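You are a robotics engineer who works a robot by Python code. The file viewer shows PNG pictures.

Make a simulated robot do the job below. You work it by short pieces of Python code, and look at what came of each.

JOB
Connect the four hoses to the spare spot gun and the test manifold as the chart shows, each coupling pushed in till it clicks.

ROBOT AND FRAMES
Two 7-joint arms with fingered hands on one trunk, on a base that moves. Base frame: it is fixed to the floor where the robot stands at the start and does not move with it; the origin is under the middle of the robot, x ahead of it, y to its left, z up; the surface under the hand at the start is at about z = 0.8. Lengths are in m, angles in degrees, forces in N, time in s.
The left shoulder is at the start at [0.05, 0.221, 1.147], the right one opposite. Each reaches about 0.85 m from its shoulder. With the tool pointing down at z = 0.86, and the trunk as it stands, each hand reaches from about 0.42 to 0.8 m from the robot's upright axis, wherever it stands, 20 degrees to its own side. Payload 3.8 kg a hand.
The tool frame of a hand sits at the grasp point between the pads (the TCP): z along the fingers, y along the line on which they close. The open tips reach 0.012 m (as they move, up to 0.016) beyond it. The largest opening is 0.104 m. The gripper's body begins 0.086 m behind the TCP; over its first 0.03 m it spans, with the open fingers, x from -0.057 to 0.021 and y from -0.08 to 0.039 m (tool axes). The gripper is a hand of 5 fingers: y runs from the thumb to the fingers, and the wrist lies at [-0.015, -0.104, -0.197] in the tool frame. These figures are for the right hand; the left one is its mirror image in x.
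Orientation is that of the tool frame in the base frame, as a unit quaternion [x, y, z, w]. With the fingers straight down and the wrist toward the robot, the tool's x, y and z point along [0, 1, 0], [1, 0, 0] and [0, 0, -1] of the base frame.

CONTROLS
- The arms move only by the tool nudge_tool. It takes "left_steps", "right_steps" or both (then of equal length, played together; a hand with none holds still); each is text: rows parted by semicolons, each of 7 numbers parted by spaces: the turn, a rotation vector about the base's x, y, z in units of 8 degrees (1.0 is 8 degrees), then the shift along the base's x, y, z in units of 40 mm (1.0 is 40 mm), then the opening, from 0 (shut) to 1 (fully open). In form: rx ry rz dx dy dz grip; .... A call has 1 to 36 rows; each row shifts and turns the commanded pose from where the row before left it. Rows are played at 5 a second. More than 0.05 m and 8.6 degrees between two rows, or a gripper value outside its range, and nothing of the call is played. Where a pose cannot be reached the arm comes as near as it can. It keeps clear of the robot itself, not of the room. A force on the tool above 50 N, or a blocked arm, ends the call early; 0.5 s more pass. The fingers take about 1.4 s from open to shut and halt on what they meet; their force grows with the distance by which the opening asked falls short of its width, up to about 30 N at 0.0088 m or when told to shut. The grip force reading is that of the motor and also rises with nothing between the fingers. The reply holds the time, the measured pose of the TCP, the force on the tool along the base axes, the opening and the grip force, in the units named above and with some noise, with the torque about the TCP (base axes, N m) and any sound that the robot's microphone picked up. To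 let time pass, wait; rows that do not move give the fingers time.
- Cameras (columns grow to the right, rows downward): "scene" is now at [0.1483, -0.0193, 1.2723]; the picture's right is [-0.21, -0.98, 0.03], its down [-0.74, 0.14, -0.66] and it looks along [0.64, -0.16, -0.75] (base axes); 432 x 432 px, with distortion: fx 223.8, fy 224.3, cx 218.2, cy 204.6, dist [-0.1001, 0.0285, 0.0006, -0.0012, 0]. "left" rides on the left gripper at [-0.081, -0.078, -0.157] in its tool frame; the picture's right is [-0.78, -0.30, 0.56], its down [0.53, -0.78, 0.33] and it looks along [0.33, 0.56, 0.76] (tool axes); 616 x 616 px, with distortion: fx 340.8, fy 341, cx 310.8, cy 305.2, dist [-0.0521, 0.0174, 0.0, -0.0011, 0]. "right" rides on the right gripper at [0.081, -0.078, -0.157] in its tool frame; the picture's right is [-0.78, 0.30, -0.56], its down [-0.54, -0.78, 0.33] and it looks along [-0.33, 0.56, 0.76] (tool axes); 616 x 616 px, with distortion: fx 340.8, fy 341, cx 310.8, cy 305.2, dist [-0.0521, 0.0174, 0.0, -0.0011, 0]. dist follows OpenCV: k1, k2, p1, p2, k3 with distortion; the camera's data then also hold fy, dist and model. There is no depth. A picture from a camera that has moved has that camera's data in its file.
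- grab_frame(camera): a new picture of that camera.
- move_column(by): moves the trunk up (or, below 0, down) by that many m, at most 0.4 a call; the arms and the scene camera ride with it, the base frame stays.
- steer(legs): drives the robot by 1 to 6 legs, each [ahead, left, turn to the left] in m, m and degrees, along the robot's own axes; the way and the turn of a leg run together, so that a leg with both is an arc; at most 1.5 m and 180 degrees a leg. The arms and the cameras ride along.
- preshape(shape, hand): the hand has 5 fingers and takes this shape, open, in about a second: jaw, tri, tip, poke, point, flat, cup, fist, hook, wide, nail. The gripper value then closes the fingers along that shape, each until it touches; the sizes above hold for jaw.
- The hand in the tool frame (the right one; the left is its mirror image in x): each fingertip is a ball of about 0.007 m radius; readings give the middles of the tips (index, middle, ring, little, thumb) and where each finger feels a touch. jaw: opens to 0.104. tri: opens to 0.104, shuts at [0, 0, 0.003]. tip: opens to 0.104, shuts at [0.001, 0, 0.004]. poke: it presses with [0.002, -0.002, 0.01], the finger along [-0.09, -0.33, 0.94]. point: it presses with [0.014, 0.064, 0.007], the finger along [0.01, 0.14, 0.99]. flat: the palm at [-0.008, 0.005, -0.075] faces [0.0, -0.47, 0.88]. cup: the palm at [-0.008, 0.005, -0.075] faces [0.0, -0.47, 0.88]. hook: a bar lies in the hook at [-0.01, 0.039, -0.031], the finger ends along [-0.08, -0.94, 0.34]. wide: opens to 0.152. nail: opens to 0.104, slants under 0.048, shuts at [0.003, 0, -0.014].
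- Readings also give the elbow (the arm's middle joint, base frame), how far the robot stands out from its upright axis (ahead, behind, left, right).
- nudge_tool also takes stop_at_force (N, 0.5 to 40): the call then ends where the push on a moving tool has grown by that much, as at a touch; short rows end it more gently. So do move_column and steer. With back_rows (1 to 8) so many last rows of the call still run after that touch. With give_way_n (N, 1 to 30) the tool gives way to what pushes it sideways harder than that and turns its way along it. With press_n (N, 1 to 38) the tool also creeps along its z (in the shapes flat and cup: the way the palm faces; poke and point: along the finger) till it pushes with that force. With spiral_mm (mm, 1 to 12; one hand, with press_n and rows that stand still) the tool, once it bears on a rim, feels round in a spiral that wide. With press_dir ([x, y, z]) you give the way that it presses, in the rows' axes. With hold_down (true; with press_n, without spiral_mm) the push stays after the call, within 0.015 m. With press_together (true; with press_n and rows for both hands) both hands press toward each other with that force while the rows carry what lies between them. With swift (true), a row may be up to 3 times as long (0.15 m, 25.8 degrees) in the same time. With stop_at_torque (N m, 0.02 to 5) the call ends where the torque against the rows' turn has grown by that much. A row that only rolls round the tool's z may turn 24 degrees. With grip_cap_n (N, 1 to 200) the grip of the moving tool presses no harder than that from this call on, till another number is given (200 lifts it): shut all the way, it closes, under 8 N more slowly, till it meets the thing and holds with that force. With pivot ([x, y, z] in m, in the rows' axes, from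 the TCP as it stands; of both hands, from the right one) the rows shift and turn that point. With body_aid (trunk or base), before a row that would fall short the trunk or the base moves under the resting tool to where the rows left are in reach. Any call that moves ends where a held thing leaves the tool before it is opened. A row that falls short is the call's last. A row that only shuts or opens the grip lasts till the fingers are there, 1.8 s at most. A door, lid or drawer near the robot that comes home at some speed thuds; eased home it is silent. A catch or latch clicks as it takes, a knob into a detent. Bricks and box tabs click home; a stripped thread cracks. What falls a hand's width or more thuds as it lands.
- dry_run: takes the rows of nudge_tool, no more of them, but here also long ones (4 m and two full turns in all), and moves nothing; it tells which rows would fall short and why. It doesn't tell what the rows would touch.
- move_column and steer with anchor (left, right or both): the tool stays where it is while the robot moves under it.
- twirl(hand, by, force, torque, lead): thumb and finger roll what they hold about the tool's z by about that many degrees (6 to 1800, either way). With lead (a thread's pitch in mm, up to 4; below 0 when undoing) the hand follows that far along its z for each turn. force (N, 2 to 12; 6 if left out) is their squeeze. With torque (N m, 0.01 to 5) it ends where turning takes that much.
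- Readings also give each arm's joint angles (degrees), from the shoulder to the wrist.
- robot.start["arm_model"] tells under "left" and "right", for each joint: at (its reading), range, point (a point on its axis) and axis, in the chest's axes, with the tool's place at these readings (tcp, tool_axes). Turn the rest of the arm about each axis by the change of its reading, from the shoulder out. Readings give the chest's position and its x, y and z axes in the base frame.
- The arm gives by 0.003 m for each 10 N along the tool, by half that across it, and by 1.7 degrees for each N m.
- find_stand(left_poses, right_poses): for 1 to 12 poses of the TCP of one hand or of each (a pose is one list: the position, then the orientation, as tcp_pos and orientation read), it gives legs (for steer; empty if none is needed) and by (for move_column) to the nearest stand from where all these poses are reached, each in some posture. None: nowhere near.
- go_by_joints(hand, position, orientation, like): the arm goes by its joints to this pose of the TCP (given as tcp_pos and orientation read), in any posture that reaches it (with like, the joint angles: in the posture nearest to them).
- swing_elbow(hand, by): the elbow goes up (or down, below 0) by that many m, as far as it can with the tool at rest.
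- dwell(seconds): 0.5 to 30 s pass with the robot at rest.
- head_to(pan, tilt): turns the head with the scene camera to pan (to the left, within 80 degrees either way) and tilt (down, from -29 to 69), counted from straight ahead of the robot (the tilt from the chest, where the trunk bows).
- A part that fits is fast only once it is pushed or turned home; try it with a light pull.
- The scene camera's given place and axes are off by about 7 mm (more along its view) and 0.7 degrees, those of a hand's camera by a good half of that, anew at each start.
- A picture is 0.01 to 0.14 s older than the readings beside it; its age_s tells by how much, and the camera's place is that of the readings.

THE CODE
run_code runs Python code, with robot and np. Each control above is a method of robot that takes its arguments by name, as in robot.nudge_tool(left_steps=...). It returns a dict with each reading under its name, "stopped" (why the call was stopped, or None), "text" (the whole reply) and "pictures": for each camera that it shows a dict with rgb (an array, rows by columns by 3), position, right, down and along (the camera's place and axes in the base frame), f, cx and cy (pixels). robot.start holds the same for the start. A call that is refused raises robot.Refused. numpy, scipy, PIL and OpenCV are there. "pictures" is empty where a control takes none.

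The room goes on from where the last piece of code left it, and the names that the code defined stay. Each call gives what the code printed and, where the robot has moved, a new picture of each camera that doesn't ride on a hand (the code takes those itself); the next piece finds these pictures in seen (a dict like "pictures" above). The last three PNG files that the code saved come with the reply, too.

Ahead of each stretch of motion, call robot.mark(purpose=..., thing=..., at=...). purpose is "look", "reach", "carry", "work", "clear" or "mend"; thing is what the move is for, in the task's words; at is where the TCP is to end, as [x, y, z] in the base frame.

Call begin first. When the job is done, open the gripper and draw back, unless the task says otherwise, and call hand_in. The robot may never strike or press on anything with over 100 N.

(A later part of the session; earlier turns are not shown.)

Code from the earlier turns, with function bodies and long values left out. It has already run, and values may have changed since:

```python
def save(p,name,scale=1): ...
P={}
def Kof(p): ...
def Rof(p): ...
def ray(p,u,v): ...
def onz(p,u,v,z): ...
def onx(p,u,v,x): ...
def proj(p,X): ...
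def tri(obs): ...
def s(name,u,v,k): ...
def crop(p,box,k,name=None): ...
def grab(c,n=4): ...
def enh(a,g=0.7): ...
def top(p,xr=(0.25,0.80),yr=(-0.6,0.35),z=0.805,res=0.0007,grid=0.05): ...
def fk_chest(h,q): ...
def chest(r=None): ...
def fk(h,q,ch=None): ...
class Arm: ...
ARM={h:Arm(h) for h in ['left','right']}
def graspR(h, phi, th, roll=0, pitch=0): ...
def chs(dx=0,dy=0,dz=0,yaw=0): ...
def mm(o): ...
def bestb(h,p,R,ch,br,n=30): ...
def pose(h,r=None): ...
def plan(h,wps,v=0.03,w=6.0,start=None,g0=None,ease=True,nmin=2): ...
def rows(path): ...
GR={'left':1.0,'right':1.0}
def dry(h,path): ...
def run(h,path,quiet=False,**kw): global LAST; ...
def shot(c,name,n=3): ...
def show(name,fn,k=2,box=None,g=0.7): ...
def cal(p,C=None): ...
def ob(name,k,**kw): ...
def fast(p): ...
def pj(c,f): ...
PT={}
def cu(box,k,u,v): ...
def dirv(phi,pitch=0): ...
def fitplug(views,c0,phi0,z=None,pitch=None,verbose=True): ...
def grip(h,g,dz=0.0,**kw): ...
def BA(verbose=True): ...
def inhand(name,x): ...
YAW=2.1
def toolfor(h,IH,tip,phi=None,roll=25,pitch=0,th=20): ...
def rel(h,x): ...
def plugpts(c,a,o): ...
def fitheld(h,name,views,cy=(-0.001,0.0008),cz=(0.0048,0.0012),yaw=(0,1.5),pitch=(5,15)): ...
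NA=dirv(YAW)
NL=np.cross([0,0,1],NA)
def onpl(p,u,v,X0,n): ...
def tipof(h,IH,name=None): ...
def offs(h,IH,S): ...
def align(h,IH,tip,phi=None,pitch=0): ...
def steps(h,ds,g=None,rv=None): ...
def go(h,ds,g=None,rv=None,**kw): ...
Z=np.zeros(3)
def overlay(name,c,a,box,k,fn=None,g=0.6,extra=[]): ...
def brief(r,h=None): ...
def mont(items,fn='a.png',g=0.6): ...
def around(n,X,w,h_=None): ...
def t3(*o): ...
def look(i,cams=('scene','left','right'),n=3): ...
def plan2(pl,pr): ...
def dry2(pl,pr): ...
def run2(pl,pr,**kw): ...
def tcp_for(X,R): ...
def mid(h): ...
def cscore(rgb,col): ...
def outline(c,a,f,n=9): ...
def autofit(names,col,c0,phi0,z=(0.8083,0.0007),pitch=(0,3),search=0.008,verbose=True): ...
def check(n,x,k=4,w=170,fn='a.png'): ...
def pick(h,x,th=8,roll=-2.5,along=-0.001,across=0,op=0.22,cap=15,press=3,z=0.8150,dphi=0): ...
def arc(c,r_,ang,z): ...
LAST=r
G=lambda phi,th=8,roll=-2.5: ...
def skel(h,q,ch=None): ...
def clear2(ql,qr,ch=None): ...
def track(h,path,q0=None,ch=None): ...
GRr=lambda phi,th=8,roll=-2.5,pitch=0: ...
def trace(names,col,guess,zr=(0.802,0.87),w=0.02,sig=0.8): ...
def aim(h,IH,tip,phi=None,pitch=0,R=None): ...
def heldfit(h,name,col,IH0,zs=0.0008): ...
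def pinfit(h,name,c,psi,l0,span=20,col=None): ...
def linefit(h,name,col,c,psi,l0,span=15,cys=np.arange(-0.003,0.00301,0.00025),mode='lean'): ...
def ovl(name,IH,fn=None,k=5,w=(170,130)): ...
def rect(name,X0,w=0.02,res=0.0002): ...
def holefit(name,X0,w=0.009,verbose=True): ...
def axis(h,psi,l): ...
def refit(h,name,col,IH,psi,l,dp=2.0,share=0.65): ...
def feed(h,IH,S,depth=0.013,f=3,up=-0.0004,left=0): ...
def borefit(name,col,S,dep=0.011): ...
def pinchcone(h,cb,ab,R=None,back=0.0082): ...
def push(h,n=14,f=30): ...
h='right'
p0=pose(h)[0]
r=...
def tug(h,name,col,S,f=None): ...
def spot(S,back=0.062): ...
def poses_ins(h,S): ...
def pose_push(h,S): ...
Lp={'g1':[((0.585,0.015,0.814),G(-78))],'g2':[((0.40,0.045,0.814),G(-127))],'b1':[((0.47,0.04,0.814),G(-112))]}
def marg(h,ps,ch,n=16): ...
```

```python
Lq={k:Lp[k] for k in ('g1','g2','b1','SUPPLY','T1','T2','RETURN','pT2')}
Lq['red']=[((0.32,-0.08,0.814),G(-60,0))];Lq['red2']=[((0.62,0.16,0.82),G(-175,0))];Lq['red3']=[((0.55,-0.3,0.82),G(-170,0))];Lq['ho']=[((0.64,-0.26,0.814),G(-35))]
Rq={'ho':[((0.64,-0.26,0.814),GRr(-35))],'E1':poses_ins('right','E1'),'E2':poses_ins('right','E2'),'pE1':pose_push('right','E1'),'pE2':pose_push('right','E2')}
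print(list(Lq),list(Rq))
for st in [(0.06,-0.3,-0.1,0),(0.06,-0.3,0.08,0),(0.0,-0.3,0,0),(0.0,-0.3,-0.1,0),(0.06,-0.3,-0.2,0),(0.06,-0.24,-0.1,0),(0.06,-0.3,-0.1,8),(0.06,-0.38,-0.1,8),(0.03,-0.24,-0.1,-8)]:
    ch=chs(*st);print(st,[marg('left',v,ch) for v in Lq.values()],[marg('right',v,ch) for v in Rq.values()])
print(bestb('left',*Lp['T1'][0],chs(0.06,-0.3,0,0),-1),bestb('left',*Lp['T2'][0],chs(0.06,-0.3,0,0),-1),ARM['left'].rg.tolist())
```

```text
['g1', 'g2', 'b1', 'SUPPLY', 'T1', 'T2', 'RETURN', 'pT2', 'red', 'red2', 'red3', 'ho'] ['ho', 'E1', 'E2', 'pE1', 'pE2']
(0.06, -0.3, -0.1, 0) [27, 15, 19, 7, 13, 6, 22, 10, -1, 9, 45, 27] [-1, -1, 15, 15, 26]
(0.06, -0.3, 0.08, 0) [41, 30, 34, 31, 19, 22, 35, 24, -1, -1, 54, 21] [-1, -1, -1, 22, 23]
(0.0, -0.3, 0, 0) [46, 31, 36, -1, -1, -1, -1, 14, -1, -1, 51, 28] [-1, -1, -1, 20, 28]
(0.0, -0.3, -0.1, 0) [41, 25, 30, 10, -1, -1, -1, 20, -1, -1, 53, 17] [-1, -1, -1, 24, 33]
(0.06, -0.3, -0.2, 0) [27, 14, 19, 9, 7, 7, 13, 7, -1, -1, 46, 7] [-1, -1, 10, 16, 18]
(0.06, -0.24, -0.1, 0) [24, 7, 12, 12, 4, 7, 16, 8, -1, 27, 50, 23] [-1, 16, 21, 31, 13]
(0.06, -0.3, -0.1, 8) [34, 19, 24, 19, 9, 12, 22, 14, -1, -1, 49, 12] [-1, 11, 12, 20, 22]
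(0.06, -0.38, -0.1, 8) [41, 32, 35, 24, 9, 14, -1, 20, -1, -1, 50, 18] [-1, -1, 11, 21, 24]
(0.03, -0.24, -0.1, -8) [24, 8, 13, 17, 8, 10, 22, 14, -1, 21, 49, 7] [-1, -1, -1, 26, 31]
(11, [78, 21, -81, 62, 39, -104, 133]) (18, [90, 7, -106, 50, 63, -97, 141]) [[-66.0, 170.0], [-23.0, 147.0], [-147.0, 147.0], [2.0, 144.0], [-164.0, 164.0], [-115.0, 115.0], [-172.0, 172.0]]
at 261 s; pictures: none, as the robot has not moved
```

```python
def yawmap(h,p,ch,phis,roll=1,th=8):
    return ' '.join('%3d'%bestb(h,[p[0],p[1],0.814],graspR(h,f,th,roll),ch,-1 if h=='left' else 1,12)[0] for f in phis)
ph=[-90,-75,-60,-45,-30,-15,2,20]
for st in [(0.0565,0.0444,0,24.9),(0.06,-0.1,0,15),(0.06,-0.1,0,0)]:
    ch=chs(*st);print(st,ph)
    for p in [(0.675,0.114),(0.68,-0.075),(0.585,0.015),(0.685,-0.155),(0.60,-0.12),(0.69,-0.305),(0.58,-0.25),(0.69,-0.375)]:
        print('  ',p,'L',yawmap('left',p,ch,ph),' | R',yawmap('right',p,ch,ph))
```

```text
(0.0565, 0.0444, 0, 24.9) [-90, -75, -60, -45, -30, -15, 2, 20]
   (0.675, 0.114) L  13  10   6  -1  -1  -1  -1  -1  | R  -1  -1  -1  -1   7  15   9  20
   (0.68, -0.075) L  -1  -1  -1  -1  -1  -1  -1  -1  | R  10   7   9   9   4  13   7  21
   (0.585, 0.015) L  15  11   6  -1  -1  -1  -1  -1  | R  21  19  17  10  17  10  15  18
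   (0.685, -0.155) L  -1  -1  -1  -1  -1  -1  -1  -1  | R  10  12   2  16   9  11  14  28
   (0.6, -0.12) L  -1  -1  -1  -1  -1  -1  -1  -1  | R  12  11  14  13   2  13   6  21
   (0.69, -0.305) L  -1  -1  -1  -1  -1  -1  -1  -1  | R   6  10  15  13  14  24  26  32
   (0.58, -0.25) L  -1  -1  -1  -1  -1  -1  -1  -1  | R  12   2   8  10  12  12  19  19
   (0.69, -0.375) L  -1  -1  -1  -1  -1  -1  -1  -1  | R  -1  12  16  22  20  26  36  41
(0.06, -0.1, 0, 15) [-90, -75, -60, -45, -30, -15, 2, 20]
   (0.675, 0.114) L  49  46  44  37  34  27  15  -1  | R  -1  -1  -1  -1  -1  -1  -1  -1
   (0.68, -0.075) L  24  21  15   8  -1  -1  -1  -1  | R  -1  -1  -1  -1  -1  15  18  20
   (0.585, 0.015) L  46  43  41  24  24  16   3  11  | R  -1  -1  -1  -1   4  10  10  19
   (0.685, -0.155) L   7   3  -1  -1  -1  -1  -1  -1  | R  -1  -1  -1  -1  12  17  23  27
   (0.6, -0.12) L  28  24  18  13   6  -1  -1  -1  | R  15   9   9   9   9  18  13   5
   (0.69, -0.305) L  -1  -1  -1  -1  -1  -1  -1  -1  | R  -1  -1   9  12  14  20  16  29
   (0.58, -0.25) L   6  -1  -1  -1  -1  -1  -1  -1  | R  21  14   2  15  12  11  19  15
   (0.69, -0.375) L  -1  -1  -1  -1  -1  -1  -1  -1  | R  -1  -1   7   6  17  23  25  34
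(0.06, -0.1, 0, 0) [-90, -75, -60, -45, -30, -15, 2, 20]
   (0.675, 0.114) L  55  50  40  41  20  22   7   8  | R  -1  -1  -1  -1  -1  -1  -1  -1
   (0.68, -0.075) L  48  45  39  32  26  15   2  -1  | R  -1  -1  -1  -1  -1  -1  -1   7
   (0.585, 0.015) L  33  33  35  29   7   3   4  -1  | R  -1  -1  -1  -1  -1  -1  -1   3
   (0.685, -0.155) L  33  28  24  17   7  -1  -1  -1  | R  -1  -1  -1  -1  -1  -1  16  16
   (0.6, -0.12) L  47  36  31  22  15  15   8   2  | R  -1  -1  -1  -1   8   6  19   2
   (0.69, -0.305) L  -1  -1  -1  -1  -1  -1  -1  -1  | R  -1  -1  -1  -1  16  11  16  32
   (0.58, -0.25) L  26  21  14   7  -1  -1  -1  -1  | R   5   9   8  15   4  20   4  14
   (0.69, -0.375) L  -1  -1  -1  -1  -1  -1  -1  -1  | R  -1  -1  -1  -1  19  23  31  32
at 261 s; pictures: none, as the robot has not moved
```

```python
ch=chest();ph=[-170,-150,-135,-120,-105,-90,-75,-60,-30,0]
print(ph)
for p in [(0.40,0.045),(0.44,0.0),(0.47,0.04),(0.52,0.03),(0.45,-0.08),(0.52,-0.06),(0.55,-0.15)]:
    print(p,'R',yawmap('right',p,ch,ph),' | L',yawmap('left',p,ch,ph))
p=cal(P['scene82']);xb1=autofit(['scene82'],'blue',(0.375,0.285,0.808),155,pitch=(0,1))
print(bestb('left',[xb1[0],xb1[1],0.814],G(xb1[3]-360),ch,-1))
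```

```text
[-170, -150, -135, -120, -105, -90, -75, -60, -30, 0]
(0.4, 0.045) R  12  19  24  28  31  28  23  21  23  21  | L  35  37  31  27  25  25  27  19   6  -1
(0.44, 0.0) R  18  24  29  29  31  32  17  14  20  10  | L  25  30  32  31  29  26  21  15   4  -1
(0.47, 0.04) R  26  33  38  21  15  26  28  19   5   9  | L  28  33  35  35  34  30  26  17   8  -1
(0.52, 0.03) R  36  42  38  20  25  17  11  17   3   5  | L  17  25  28  29  27  25  21  15   4  -1
(0.45, -0.08) R  20  25  28  30  25  26  11  18   8  10  | L  11  16  17  16  14  10   4  -1  -1  -1
(0.52, -0.06) R  34  34  37  30  26  17  21  15   8   8  | L   2  10  13  13  12   9   4  -1  -1  -1
(0.55, -0.15) R  45  38  27  25  17  18   2  16   2  12  | L  -1  -1  -1  -1  -1  -1  -1  -1  -1  -1
auto [0.3722 0.2845 0.8084] phi 152.8 pitch 0.0 score 24.0
(35, [91, 35, -103, 89, 125, -80, -93])
at 261 s; pictures: none, as the robot has not moved
```

```python
robot.mark(purpose='reach',thing='blue hose coupling (outer end)',at=[0.40,0.262,0.875])
pl=plan('left',[((0.398,0.262,0.872),G(-205),0.24)],v=0.02,w=5)
tp,tR=pose('right')
pr=plan('right',[(tp+[-0.02,0,0.035],tR,0.45),((0.66,-0.40,0.95),GRr(-15,20,15),0.7),((0.63,-0.30,0.985),GRr(-45,10,15),1.0)],v=0.025,w=6)
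pl,pr=plan2(pl,pr)
if dry2(pl,pr):
    r=run2(pl,pr)
    look(83,('left','scene','right'),3);show('left83','a.png',1.6)
    xb1=autofit(['left83'],'blue',xb1[:3],xb1[3],pitch=(0,1.5),search=0.006);check('left83',xb1,fn='b.png');show('right83','c.png',1.6)
```

```text
dry 14 every row is in reach
left 
t 265.9 stopped: None base [0.0566, 0.0444, 24.9]
left [0.3991, 0.262, 0.8708] [0.973, -0.218, -0.074, 0.005] F [0.2, -0.1, 0.6] M [0.0, -0.01, 0.01] open 0.0278 gf 0.0 q [80.6, 31.2, -80.5, 87.6, 115.0, -92.8, -81.2]
right [0.6274, -0.2989, 0.9838] [0.908, -0.389, 0.127, -0.088] F [0.3, -0.1, -0.1] M [-0.02, -0.01, 0.0] open 0.1037 gf 0.0 q [6.3, 116.2, -9.8, 99.6, -78.7, 94.7, -10.2]
  > left joints allow a turn about the tool's z of: [100.0, -230.0]
  > right joints allow a turn about the tool's z of: [360.0, -270.0]
  err left [ 1.1  0.  -1.2]
  err right [-2.6  1.1 -1.2]
auto [0.3736 0.2861 0.8083] phi 153.5 pitch -0.5 score 22.9
at 266 s; pictures: scene, a.png, b.png, c.png
```

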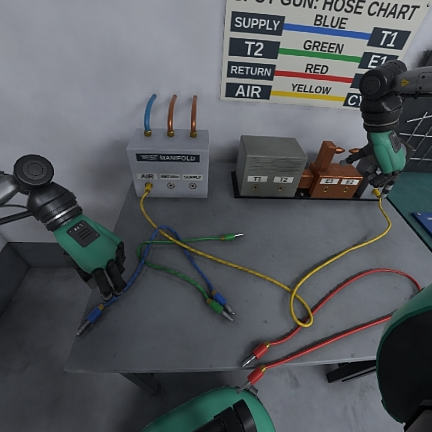

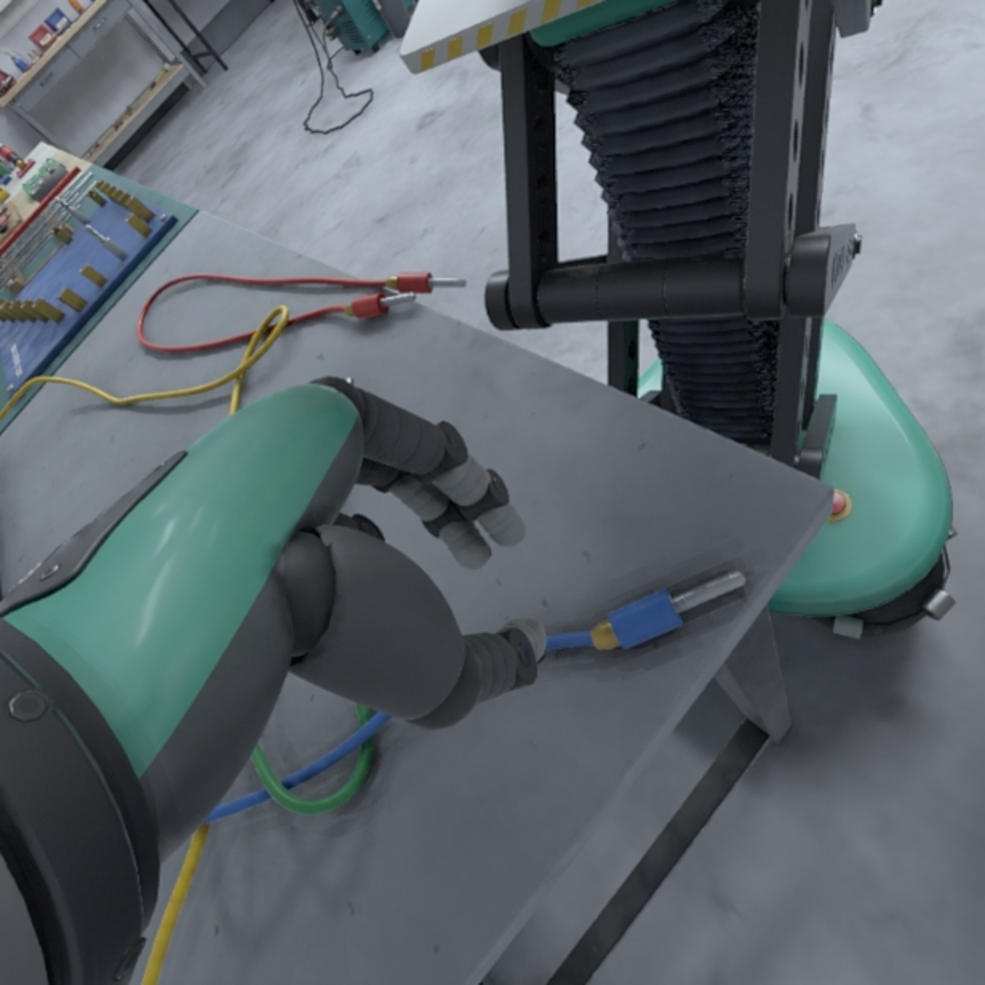

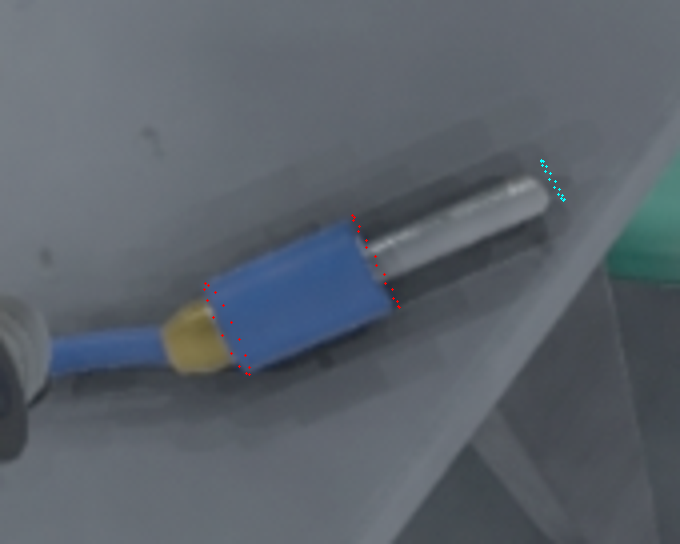

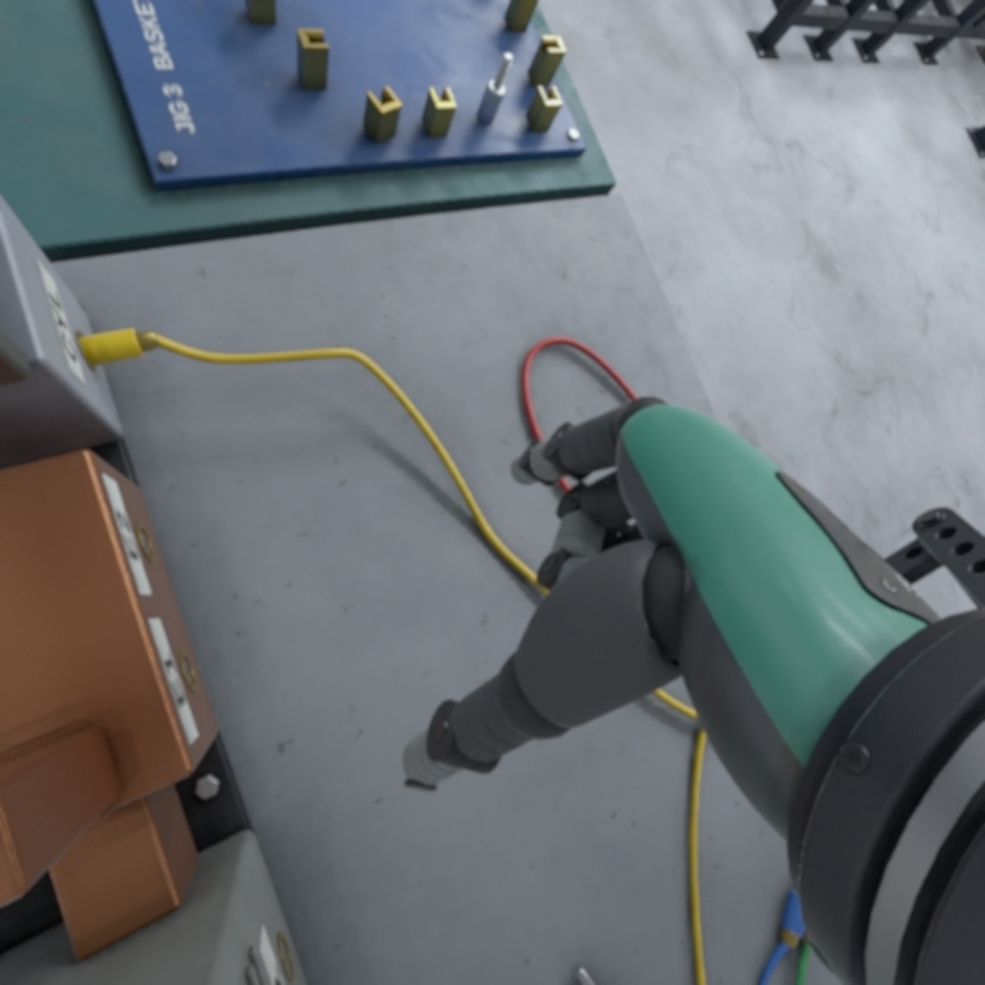

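```python
x=xb1.copy();x[3]-=360
robot.mark(purpose='reach',thing='blue hose coupling (outer end)',at=[0.374,0.286,0.814])
r=pick('left',x,th=8,along=0.0,cap=13)
piv=np.array([0.56,0.215])
wp=[(arc(piv,0.195,162,0.835),G(-203),0),(arc(piv,0.192,182,0.852),G(-180),0),(arc(piv,0.192,205,0.856),G(-153),0),(arc(piv,0.193,230,0.848),G(-124),0),([0.476,0.04,0.828],G(-106),0),([0.477,0.039,0.8165],G(-105),0)]
path=plan('left',wp,v=0.022,w=6.5)
if r['left_opening']>0.007 and 'left_touch' in r:
    robot.mark(purpose='carry',thing='blue hose coupling (outer end), off the green hose',at=[0.477,0.039,0.8165])
    r=run('left',path,grip_cap_n=13)
    if r['stopped'] is None:
        robot.mark(purpose='clear',thing='blue hose coupling (outer end)',at=[0.49,0.02,0.865])
        r=go('left',[Z,[0,0,0.006],[0.002,-0.002,0.018],[0.01,-0.012,0.024]],0.24)
look(84,('left','scene','right'),2);show('left84','a.png',1.6);show('right84','c.png',1.6)
top(cal(P['left84']),(0.30,0.68),(-0.25,0.3),0.804,0.0006).save('b.png')
```

```text
stop None err [ 0.8 -0.5 -2. ] F [1.0, 0.8, 0.3]
t 270.7 stopped: None base [0.0565, 0.0444, 24.9]
left [0.374, 0.2855, 0.8129] [0.97, -0.231, -0.073, 0.009] F [-0.4, 0.8, 2.7] M [0.03, -0.02, -0.01] open 0.0128 gf 13.4 q [74.5, 35.4, -81.8, 88.4, 110.9, -90.7, -88.3]
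  > left_mean force: [-0.03, 0.11, 1.5]
  > left_touch: [[-0.0077, 0.0075, 0.0047], [0.0082, 0.0081, 0.0045], -, -, [0.0004, -0.0077, 0.0026]]
  > right_mean force: [-0.06, -0.01, -0.21]
  > left joints allow a turn about the tool's z of: [100.0, -230.0]
tips along/across/up [[7.7, 12.5, 2.4], [-8.1, 13.7, 1.5], [-0.2, -12.5, 1.9]]
t 275.1 stopped: None base [0.0565, 0.0444, 24.9]
left [0.4788, 0.0395, 0.8137] [0.793, 0.606, -0.041, 0.055] F [0.0, 0.6, 0.4] M [0.0, -0.01, -0.01] open 0.0112 gf 12.8 q [67.6, 11.7, -87.5, 104.6, 31.7, -64.5, 59.4]
  > left_touch: [[-0.0075, 0.0068, 0.0052], [0.0091, 0.0083, 0.0044], -, -, [0.0007, -0.0083, 0.0039]]
  > left joints allow a turn about the tool's z of: [140.0, -100.0]
  err mm [ 1.8  0.5 -2.8] deg [ 0.5  0.2 -0.1]
t 277.2 stopped: None base [0.0565, 0.0444, 24.9]
left [0.492, 0.0242, 0.8632] [0.793, 0.605, -0.043, 0.054] F [0.7, 0.7, -0.5] M [-0.02, -0.02, 0.01] open 0.0243 gf 0.1 q [72.2, 7.8, -83.7, 103.7, 37.7, -69.3, 58.3]
  > left joints allow a turn about the tool's z of: [130.0, -90.0]
at 277 s; pictures: scene, a.png, c.png, b.png
```

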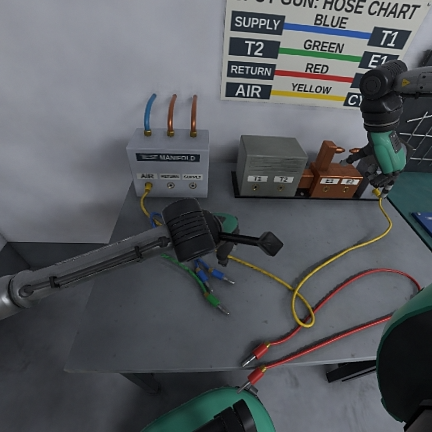

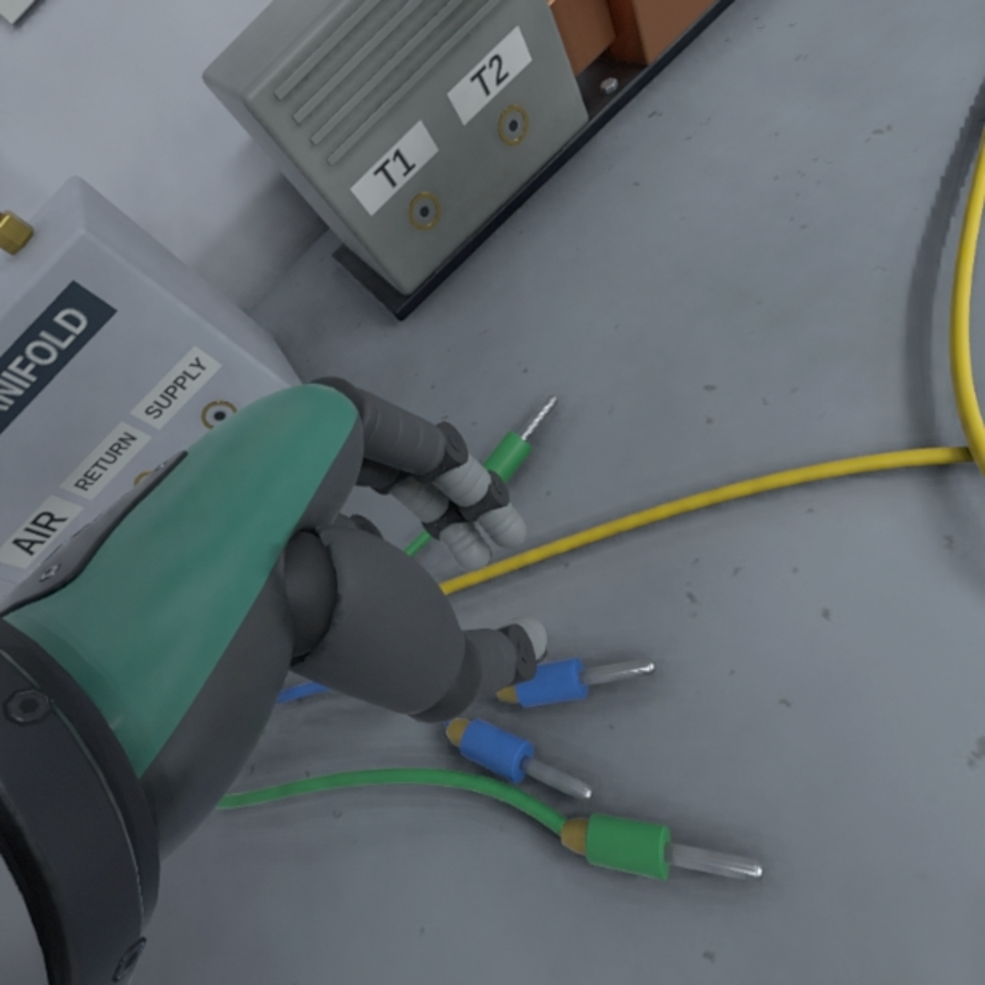

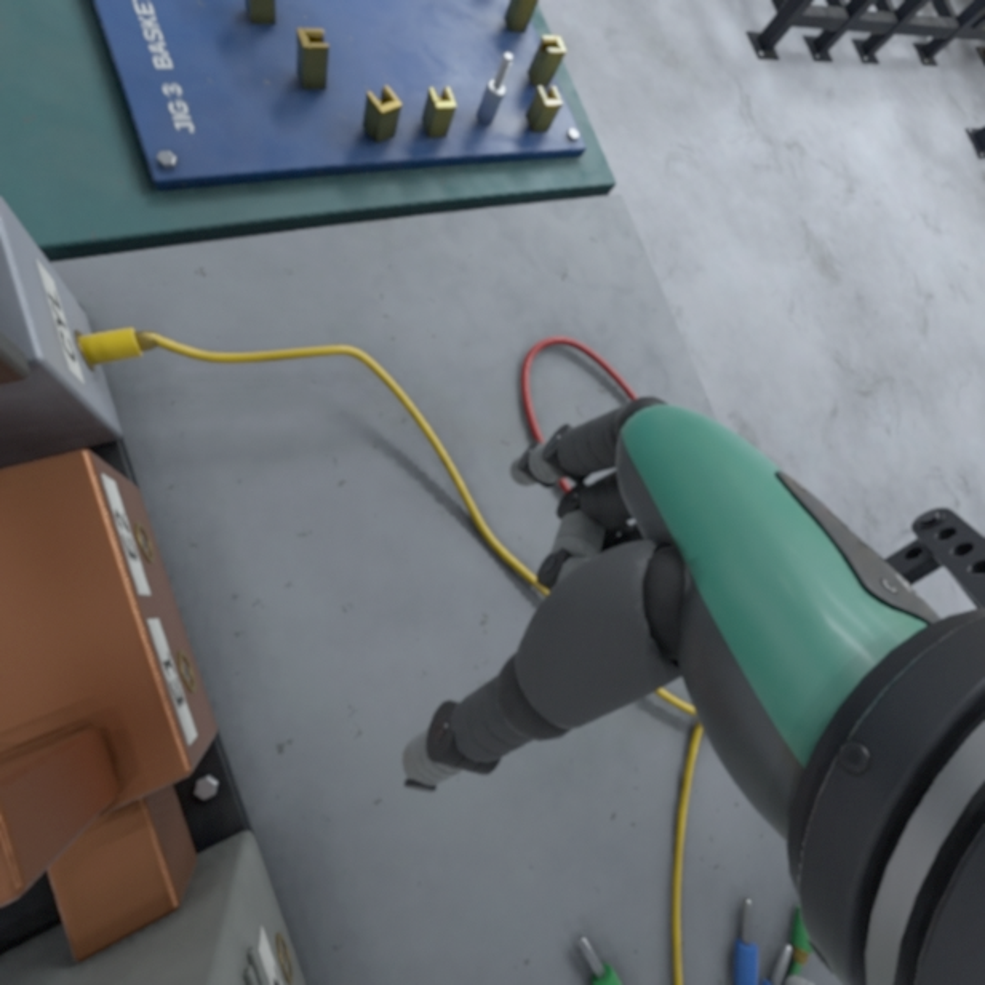

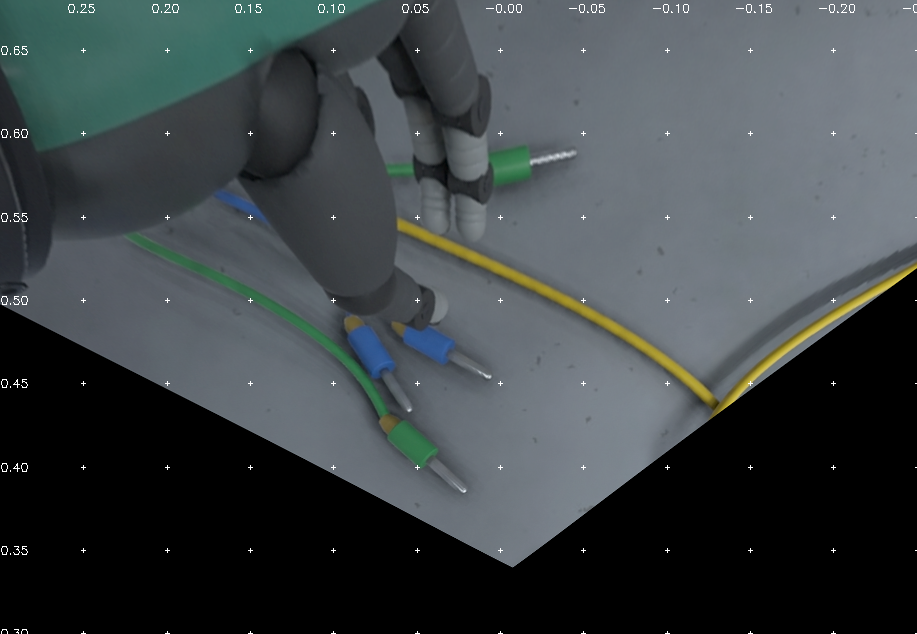

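```python
H=trace(['left84','right84'],'yellow',[(0.52,0.0,-115),(0.508,-0.025,-118),(0.495,-0.05,-122),(0.475,-0.08,-128)],zr=(0.80,0.83))
robot.mark(purpose='reach',thing='yellow hose, where it pins the green hose',at=[0.515,-0.03,0.865])
r=robot.preshape(shape='tri',hand='right');GR['right']=1
pl=plan('left',[((0.44,0.13,0.91),G(-130),0.24),((0.30,0.38,0.94),G(-170),0.24)],v=0.03,w=7)
pr=plan('right',[((0.585,-0.19,0.95),GRr(-80,8,8),0.5),((0.515,-0.02,0.862),GRr(-117,5,-1),0.2)],v=0.02,w=5)
pl=pl+[pl[-1]]*(len(pr)-len(pl));print(len(pl),len(pr))
tl=track('left',pl);tr=track('right',pr)
cl=[float(clear2(a[0],b[0])) for a,b in zip(tl,tr)];print(min(cl),tr[-1][0].round())
if dry2(pl,pr) and min(cl)>0.04:
    r=run2(pl,pr)
    look(85,('right','scene'),3);show('right85','a.png',1.6);top(cal(P['scene85']),(0.30,0.76),(-0.3,0.3),0.804,0.0006).save('b.png');show('scene85','c.png',2.2)
```

```text
[0.5193 0.0003 0.803 ] 0.89
[ 0.5076 -0.0248  0.802 ] 0.88
[ 0.4947 -0.0498  0.802 ] 0.89
[ 0.4763 -0.081   0.8025] 0.9
22 22
0.17 [-46. 134.  24.  99. -27.  69.  63.]
dry 21 every row is in reach
left 
t 282.8 stopped: None base [0.0565, 0.0444, 24.9]
left [0.2978, 0.3808, 0.942] [0.993, 0.088, -0.069, 0.03] F [0.3, -0.6, 0.9] M [0.01, -0.04, 0.0] open 0.0243 gf 0.0 q [69.3, 71.8, -60.3, 114.0, 122.0, -84.4, -62.4]
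right [0.5163, -0.019, 0.8632] [-0.524, 0.851, -0.018, -0.045] F [0.2, 0.8, -0.5] M [0.02, 0.0, 0.01] open 0.0189 gf 0.1 q [-45.5, 134.9, 23.7, 98.4, -25.3, 69.2, 62.3]
  > left joints allow a turn about the tool's z of: [130.0, -80.0]
  > right joints allow a turn about the tool's z of: [100.0, -270.0]
  err left [-2.2  0.8  2. ]
  err right [1.3 1.  1.2]
at 283 s; pictures: scene, a.png, b.png, c.png
```

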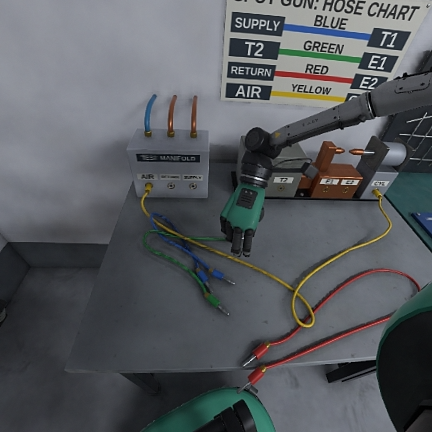

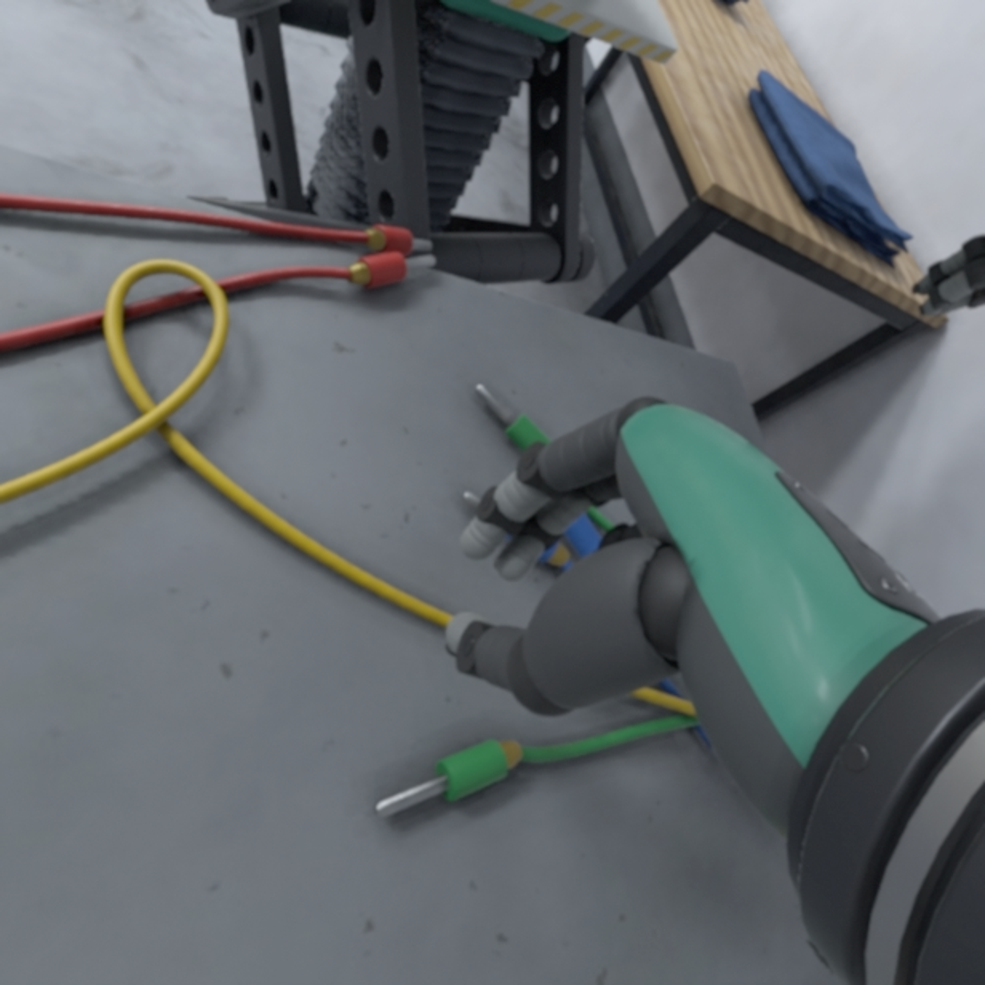

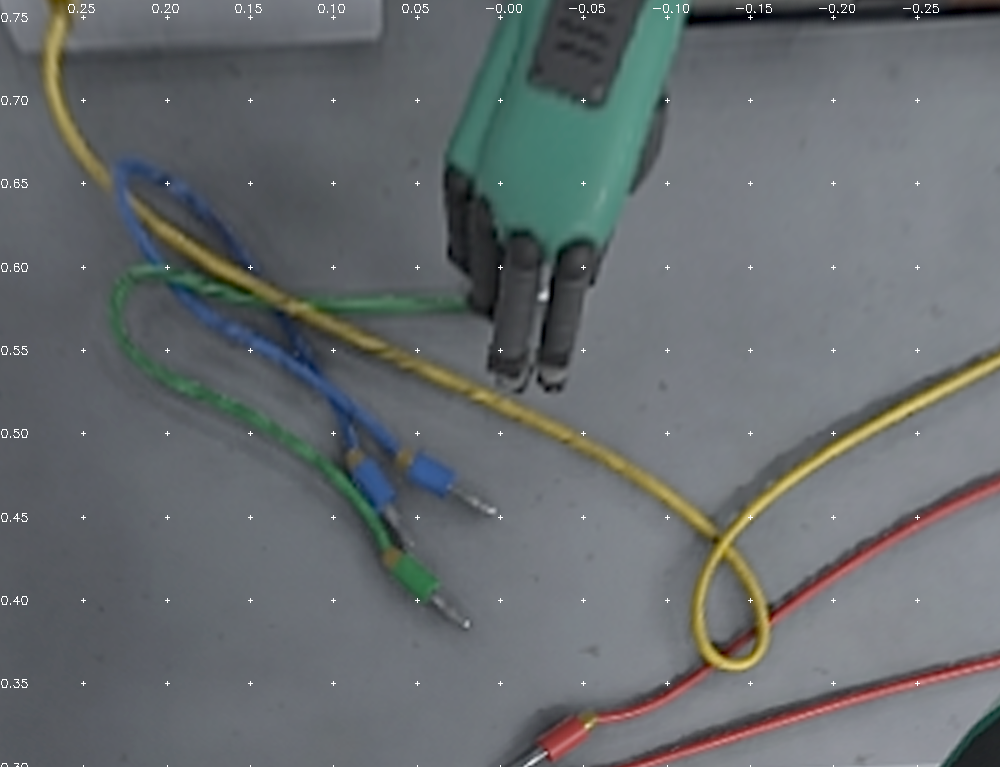

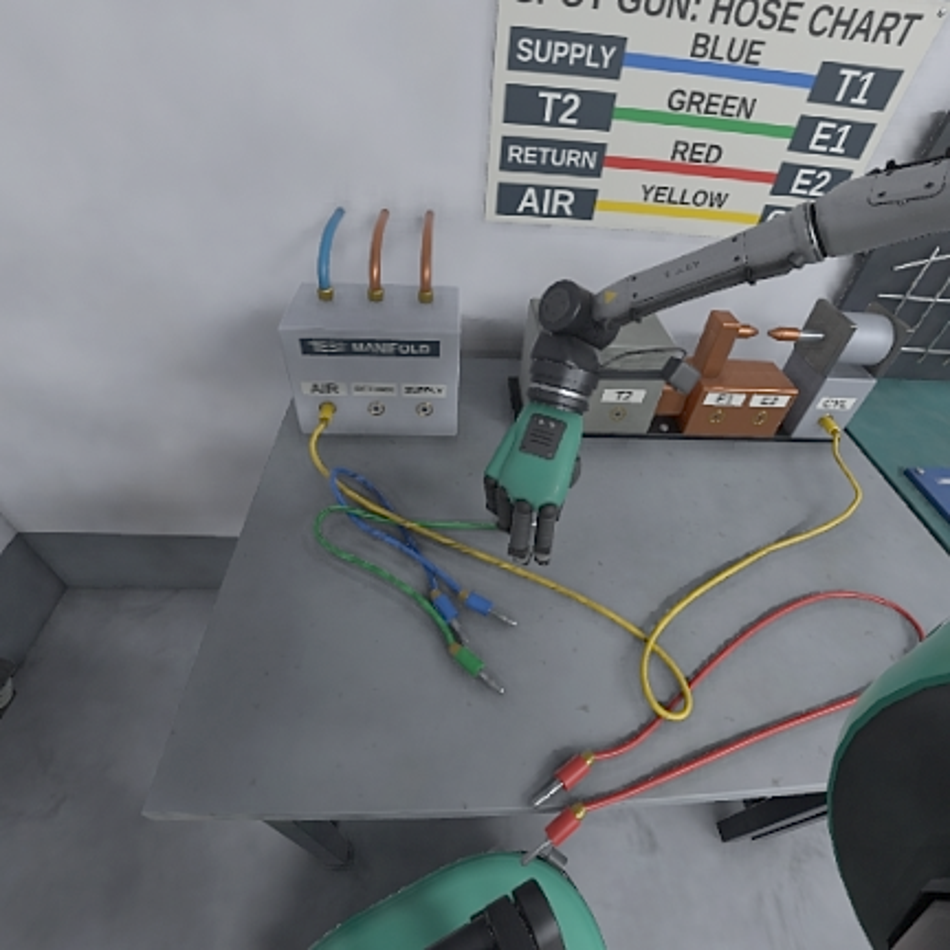

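```python
def pinchhose(h,X,phi,th=5,roll=-2.5,op=0.17,cap=10,press=3,via=True):
    R=graspR(h,phi,th,roll);tg=tcp_for((X[0],X[1],0.8115),R)
    wp=[(tg+[0,0,0.014],R,op),(tg,R,op)] if via else [(tg,R,op)]
    r=run(h,plan(h,wp,v=0.009,w=4),quiet=True);e=tg-pose(h)[0];e[2]=0;print('stop',r['stopped'],'err',(e*1e3).round(1))
    r=robot.nudge_tool(**{h+'_steps':steps(h,[e],op-0.02)+'; '+steps(h,[Z,Z,Z],0)},grip_cap_n=cap,press_n=press,press_dir=[0,0,-1]);GR[h]=0;brief(r,h);print(r[h+'_fingertips']);return r
X=np.array([0.5076,-0.0248,0.803])
wpy=[((0.512,-0.026,0.84),GRr(-116,5,2),0),((0.56,-0.043,0.865),GRr(-104,5,10),0),((0.62,-0.054,0.855),GRr(-90,5,16),0),((0.645,-0.054,0.822),GRr(-86,5,16),0)]
pa=plan('right',[(tcp_for((X[0],X[1],0.8115),GRr(-117,5)),GRr(-117,5),0.17)]+wpy,v=0.02)
d=robot.dry_run(right_steps=rows(pa));print(d['text'][:200])
if 'every row is in reach' in d['text']:
    robot.mark(purpose='reach',thing='yellow hose, where it pins the green hose',at=[0.5076,-0.0248,0.815])
    r=pinchhose('right',X,-117)
    shot('right','right86',1);mont([('right86',(200,290,400,450),5)],'a.png',g=0.5)
```

```text
every row is in reach
right fingertips at the last pose, as now bent (base frame): [[0.629, -0.064, 0.814], [0.628, -0.046, 0.813], [0.634, -0.025, 0.875], [0.633, -0.013, 0.881], [0.661, -0.053, 0.82
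stop None err [1.  0.3 0. ]
t 286.5 stopped: None base [0.0565, 0.0444, 24.9]
right [0.507, -0.0237, 0.8146] [-0.522, 0.851, -0.003, -0.045] F [0.0, 0.2, 3.6] M [0.0, -0.02, -0.01] open 0.0001 gf 10.0 q [-54.1, 133.7, 25.5, 96.3, -26.6, 64.9, 58.9]
  > left_mean force: [0.33, -0.05, -0.06]
  > right_mean force: [-0.03, -0.47, 3.31]
  > right joints allow a turn about the tool's z of: [230.0, -320.0]
[[0.0068, -0.0028, 0.0021], [-0.0075, 0.0022, 0.005], [-0.0248, -0.0069, -0.0577], [-0.0355, -0.0078, -0.0644], [-0.0001, -0.0074, 0.004]]
at 287 s; pictures: scene, a.png
```

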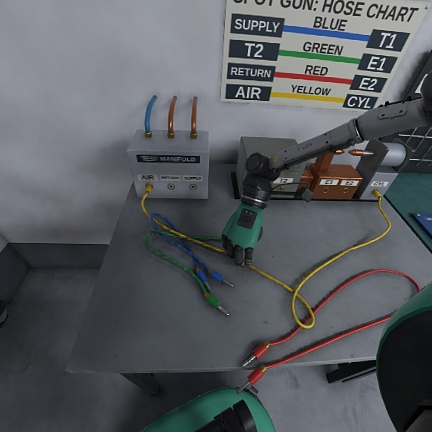

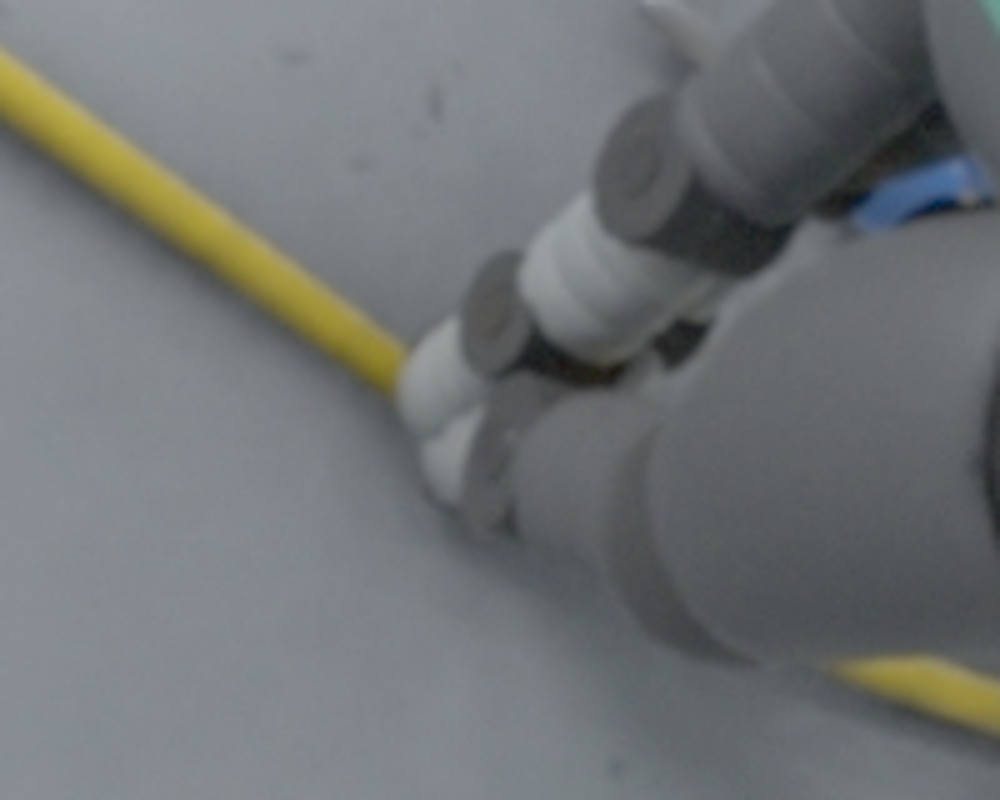

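```python
robot.mark(purpose='carry',thing='yellow hose, off the green hose',at=[0.507,-0.024,0.83])
r=go('right',[[0,0,0.007],[0,0,0.009]],0);print(r['right_fingertips'])
shot('right','right87',2);mont([('right87',(200,290,400,450),5)],'a.png',g=0.5)
H=trace(['left84','right85','scene85'],'yellow',[(0.572,0.12,-108),(0.56,0.09,-110),(0.548,0.06,-112),(0.535,0.03,-114),(0.52,0.0,-115)],zr=(0.80,0.84))
shot('left','left87',3);show('left87','b.png',1.6)
```

```text
t 287.4 stopped: None base [0.0565, 0.0444, 24.9]
right [0.5083, -0.0229, 0.8295] [-0.522, 0.852, -0.003, -0.045] F [-0.7, 0.2, -0.4] M [-0.01, 0.01, 0.02] open 0.0001 gf 10.3 q [-51.4, 133.1, 25.0, 97.7, -26.6, 66.0, 60.0]
  > right joints allow a turn about the tool's z of: [230.0, -320.0]
[[0.0068, -0.0028, 0.0021], [-0.0089, -0.0027, 0.0033], [-0.0254, -0.006, -0.0637], [-0.0362, -0.0069, -0.0702], [-0.0005, -0.0043, 0.0036]]
[0.5652 0.1222 0.816 ] 0.54
[0.554  0.0922 0.8155] 0.54
[0.5473 0.0603 0.8   ] 0.6
[0.5339 0.0305 0.8   ] 0.61
[ 0.52 -0.    0.8 ] 0.6
at 290 s; pictures: scene, a.png, b.png
```

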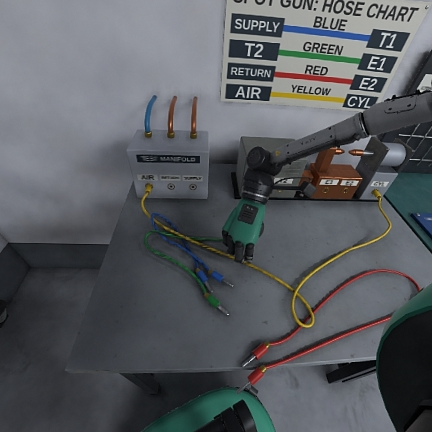

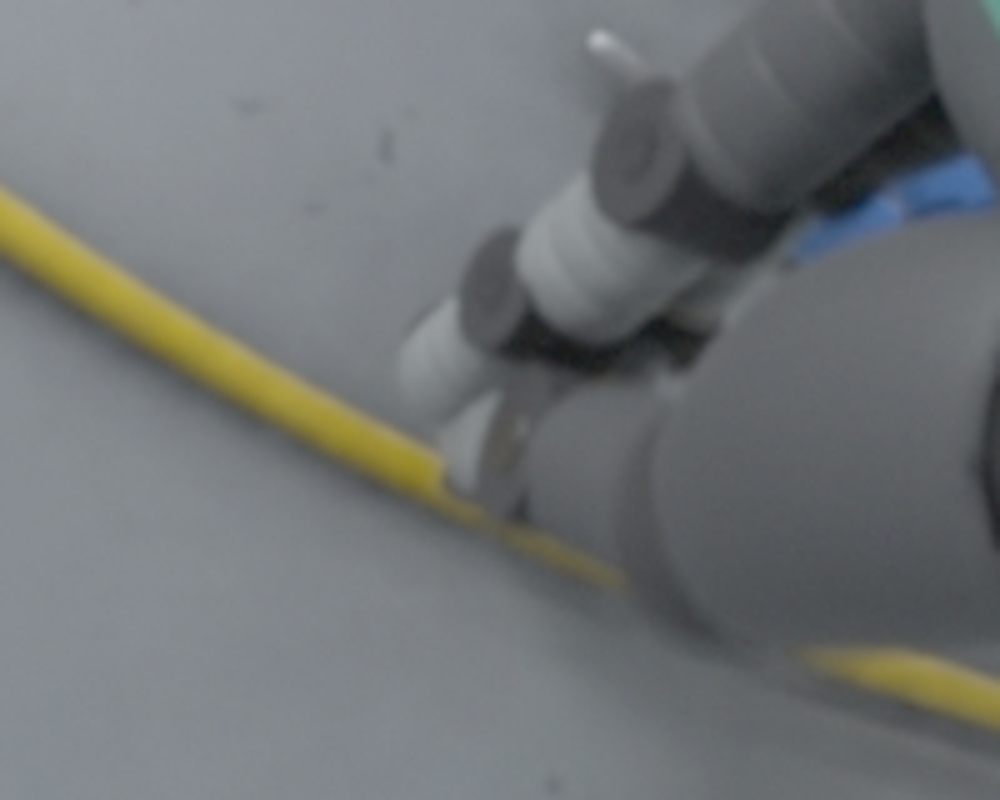

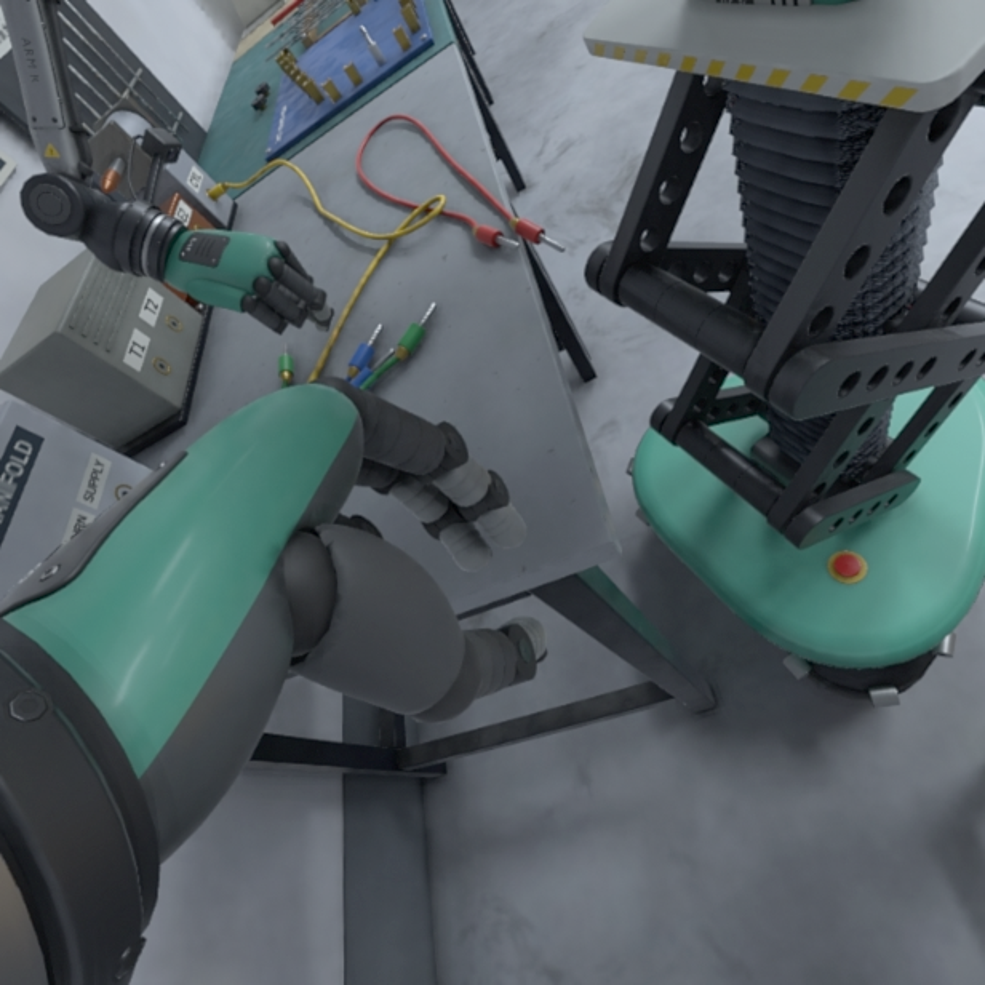

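```python
robot.mark(purpose='mend',thing='yellow hose, raised spot by the green hose',at=[0.556,0.092,0.852])
r=run('right',plan('right',[((0.525,0.02,0.85),GRr(-114,5,-1),0.15),((0.558,0.094,0.852),GRr(-110,5,-1),0.16)],v=0.022))
shot('right','right88',3);show('right88','a.png',1.6)
H=trace(['right88','scene85'],'yellow',[(0.556,0.09,-110),(0.552,0.075,-111),(0.548,0.06,-112),(0.535,0.03,-114),(0.52,0.0,-115)],zr=(0.80,0.835),w=0.012)
```

```text
t 291.9 stopped: None base [0.0565, 0.0444, 24.9]
right [0.5514, 0.0812, 0.855] [-0.568, 0.822, -0.017, -0.039] F [0.4, 0.2, -0.1] M [-0.02, 0.0, 0.01] open 0.0156 gf 0.1 q [-65.6, 146.6, 46.6, 77.8, -29.7, 77.2, 66.5]
  > right hand out of reach, approached as far as the arm can: row 8 (row 8: joint 1, 2 at its end (1 is at the shoulder); short by 0.012 m and 1.0 degrees)
  > right joints allow a turn about the tool's z of: [80.0, 0.0]
  EXTRA {'right hand out of reach, approached as far as the arm can': 'row 8 (row 8: joint 1, 2 at its end (1 is at the shoulder); short by 0.012 m and 1.0 degrees)'}
  err mm [ -6.6 -12.8   3. ] deg [ 0.2 -0.1 -0.8]
[0.5556 0.0901 0.8035] 0.53
[0.5501 0.0757 0.806 ] 0.9
[0.5447 0.0613 0.8055] 0.89
[0.5332 0.0308 0.8015] 0.94
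[ 0.5204 -0.0002  0.8   ] 0.91
at 292 s; pictures: scene, a.png
```

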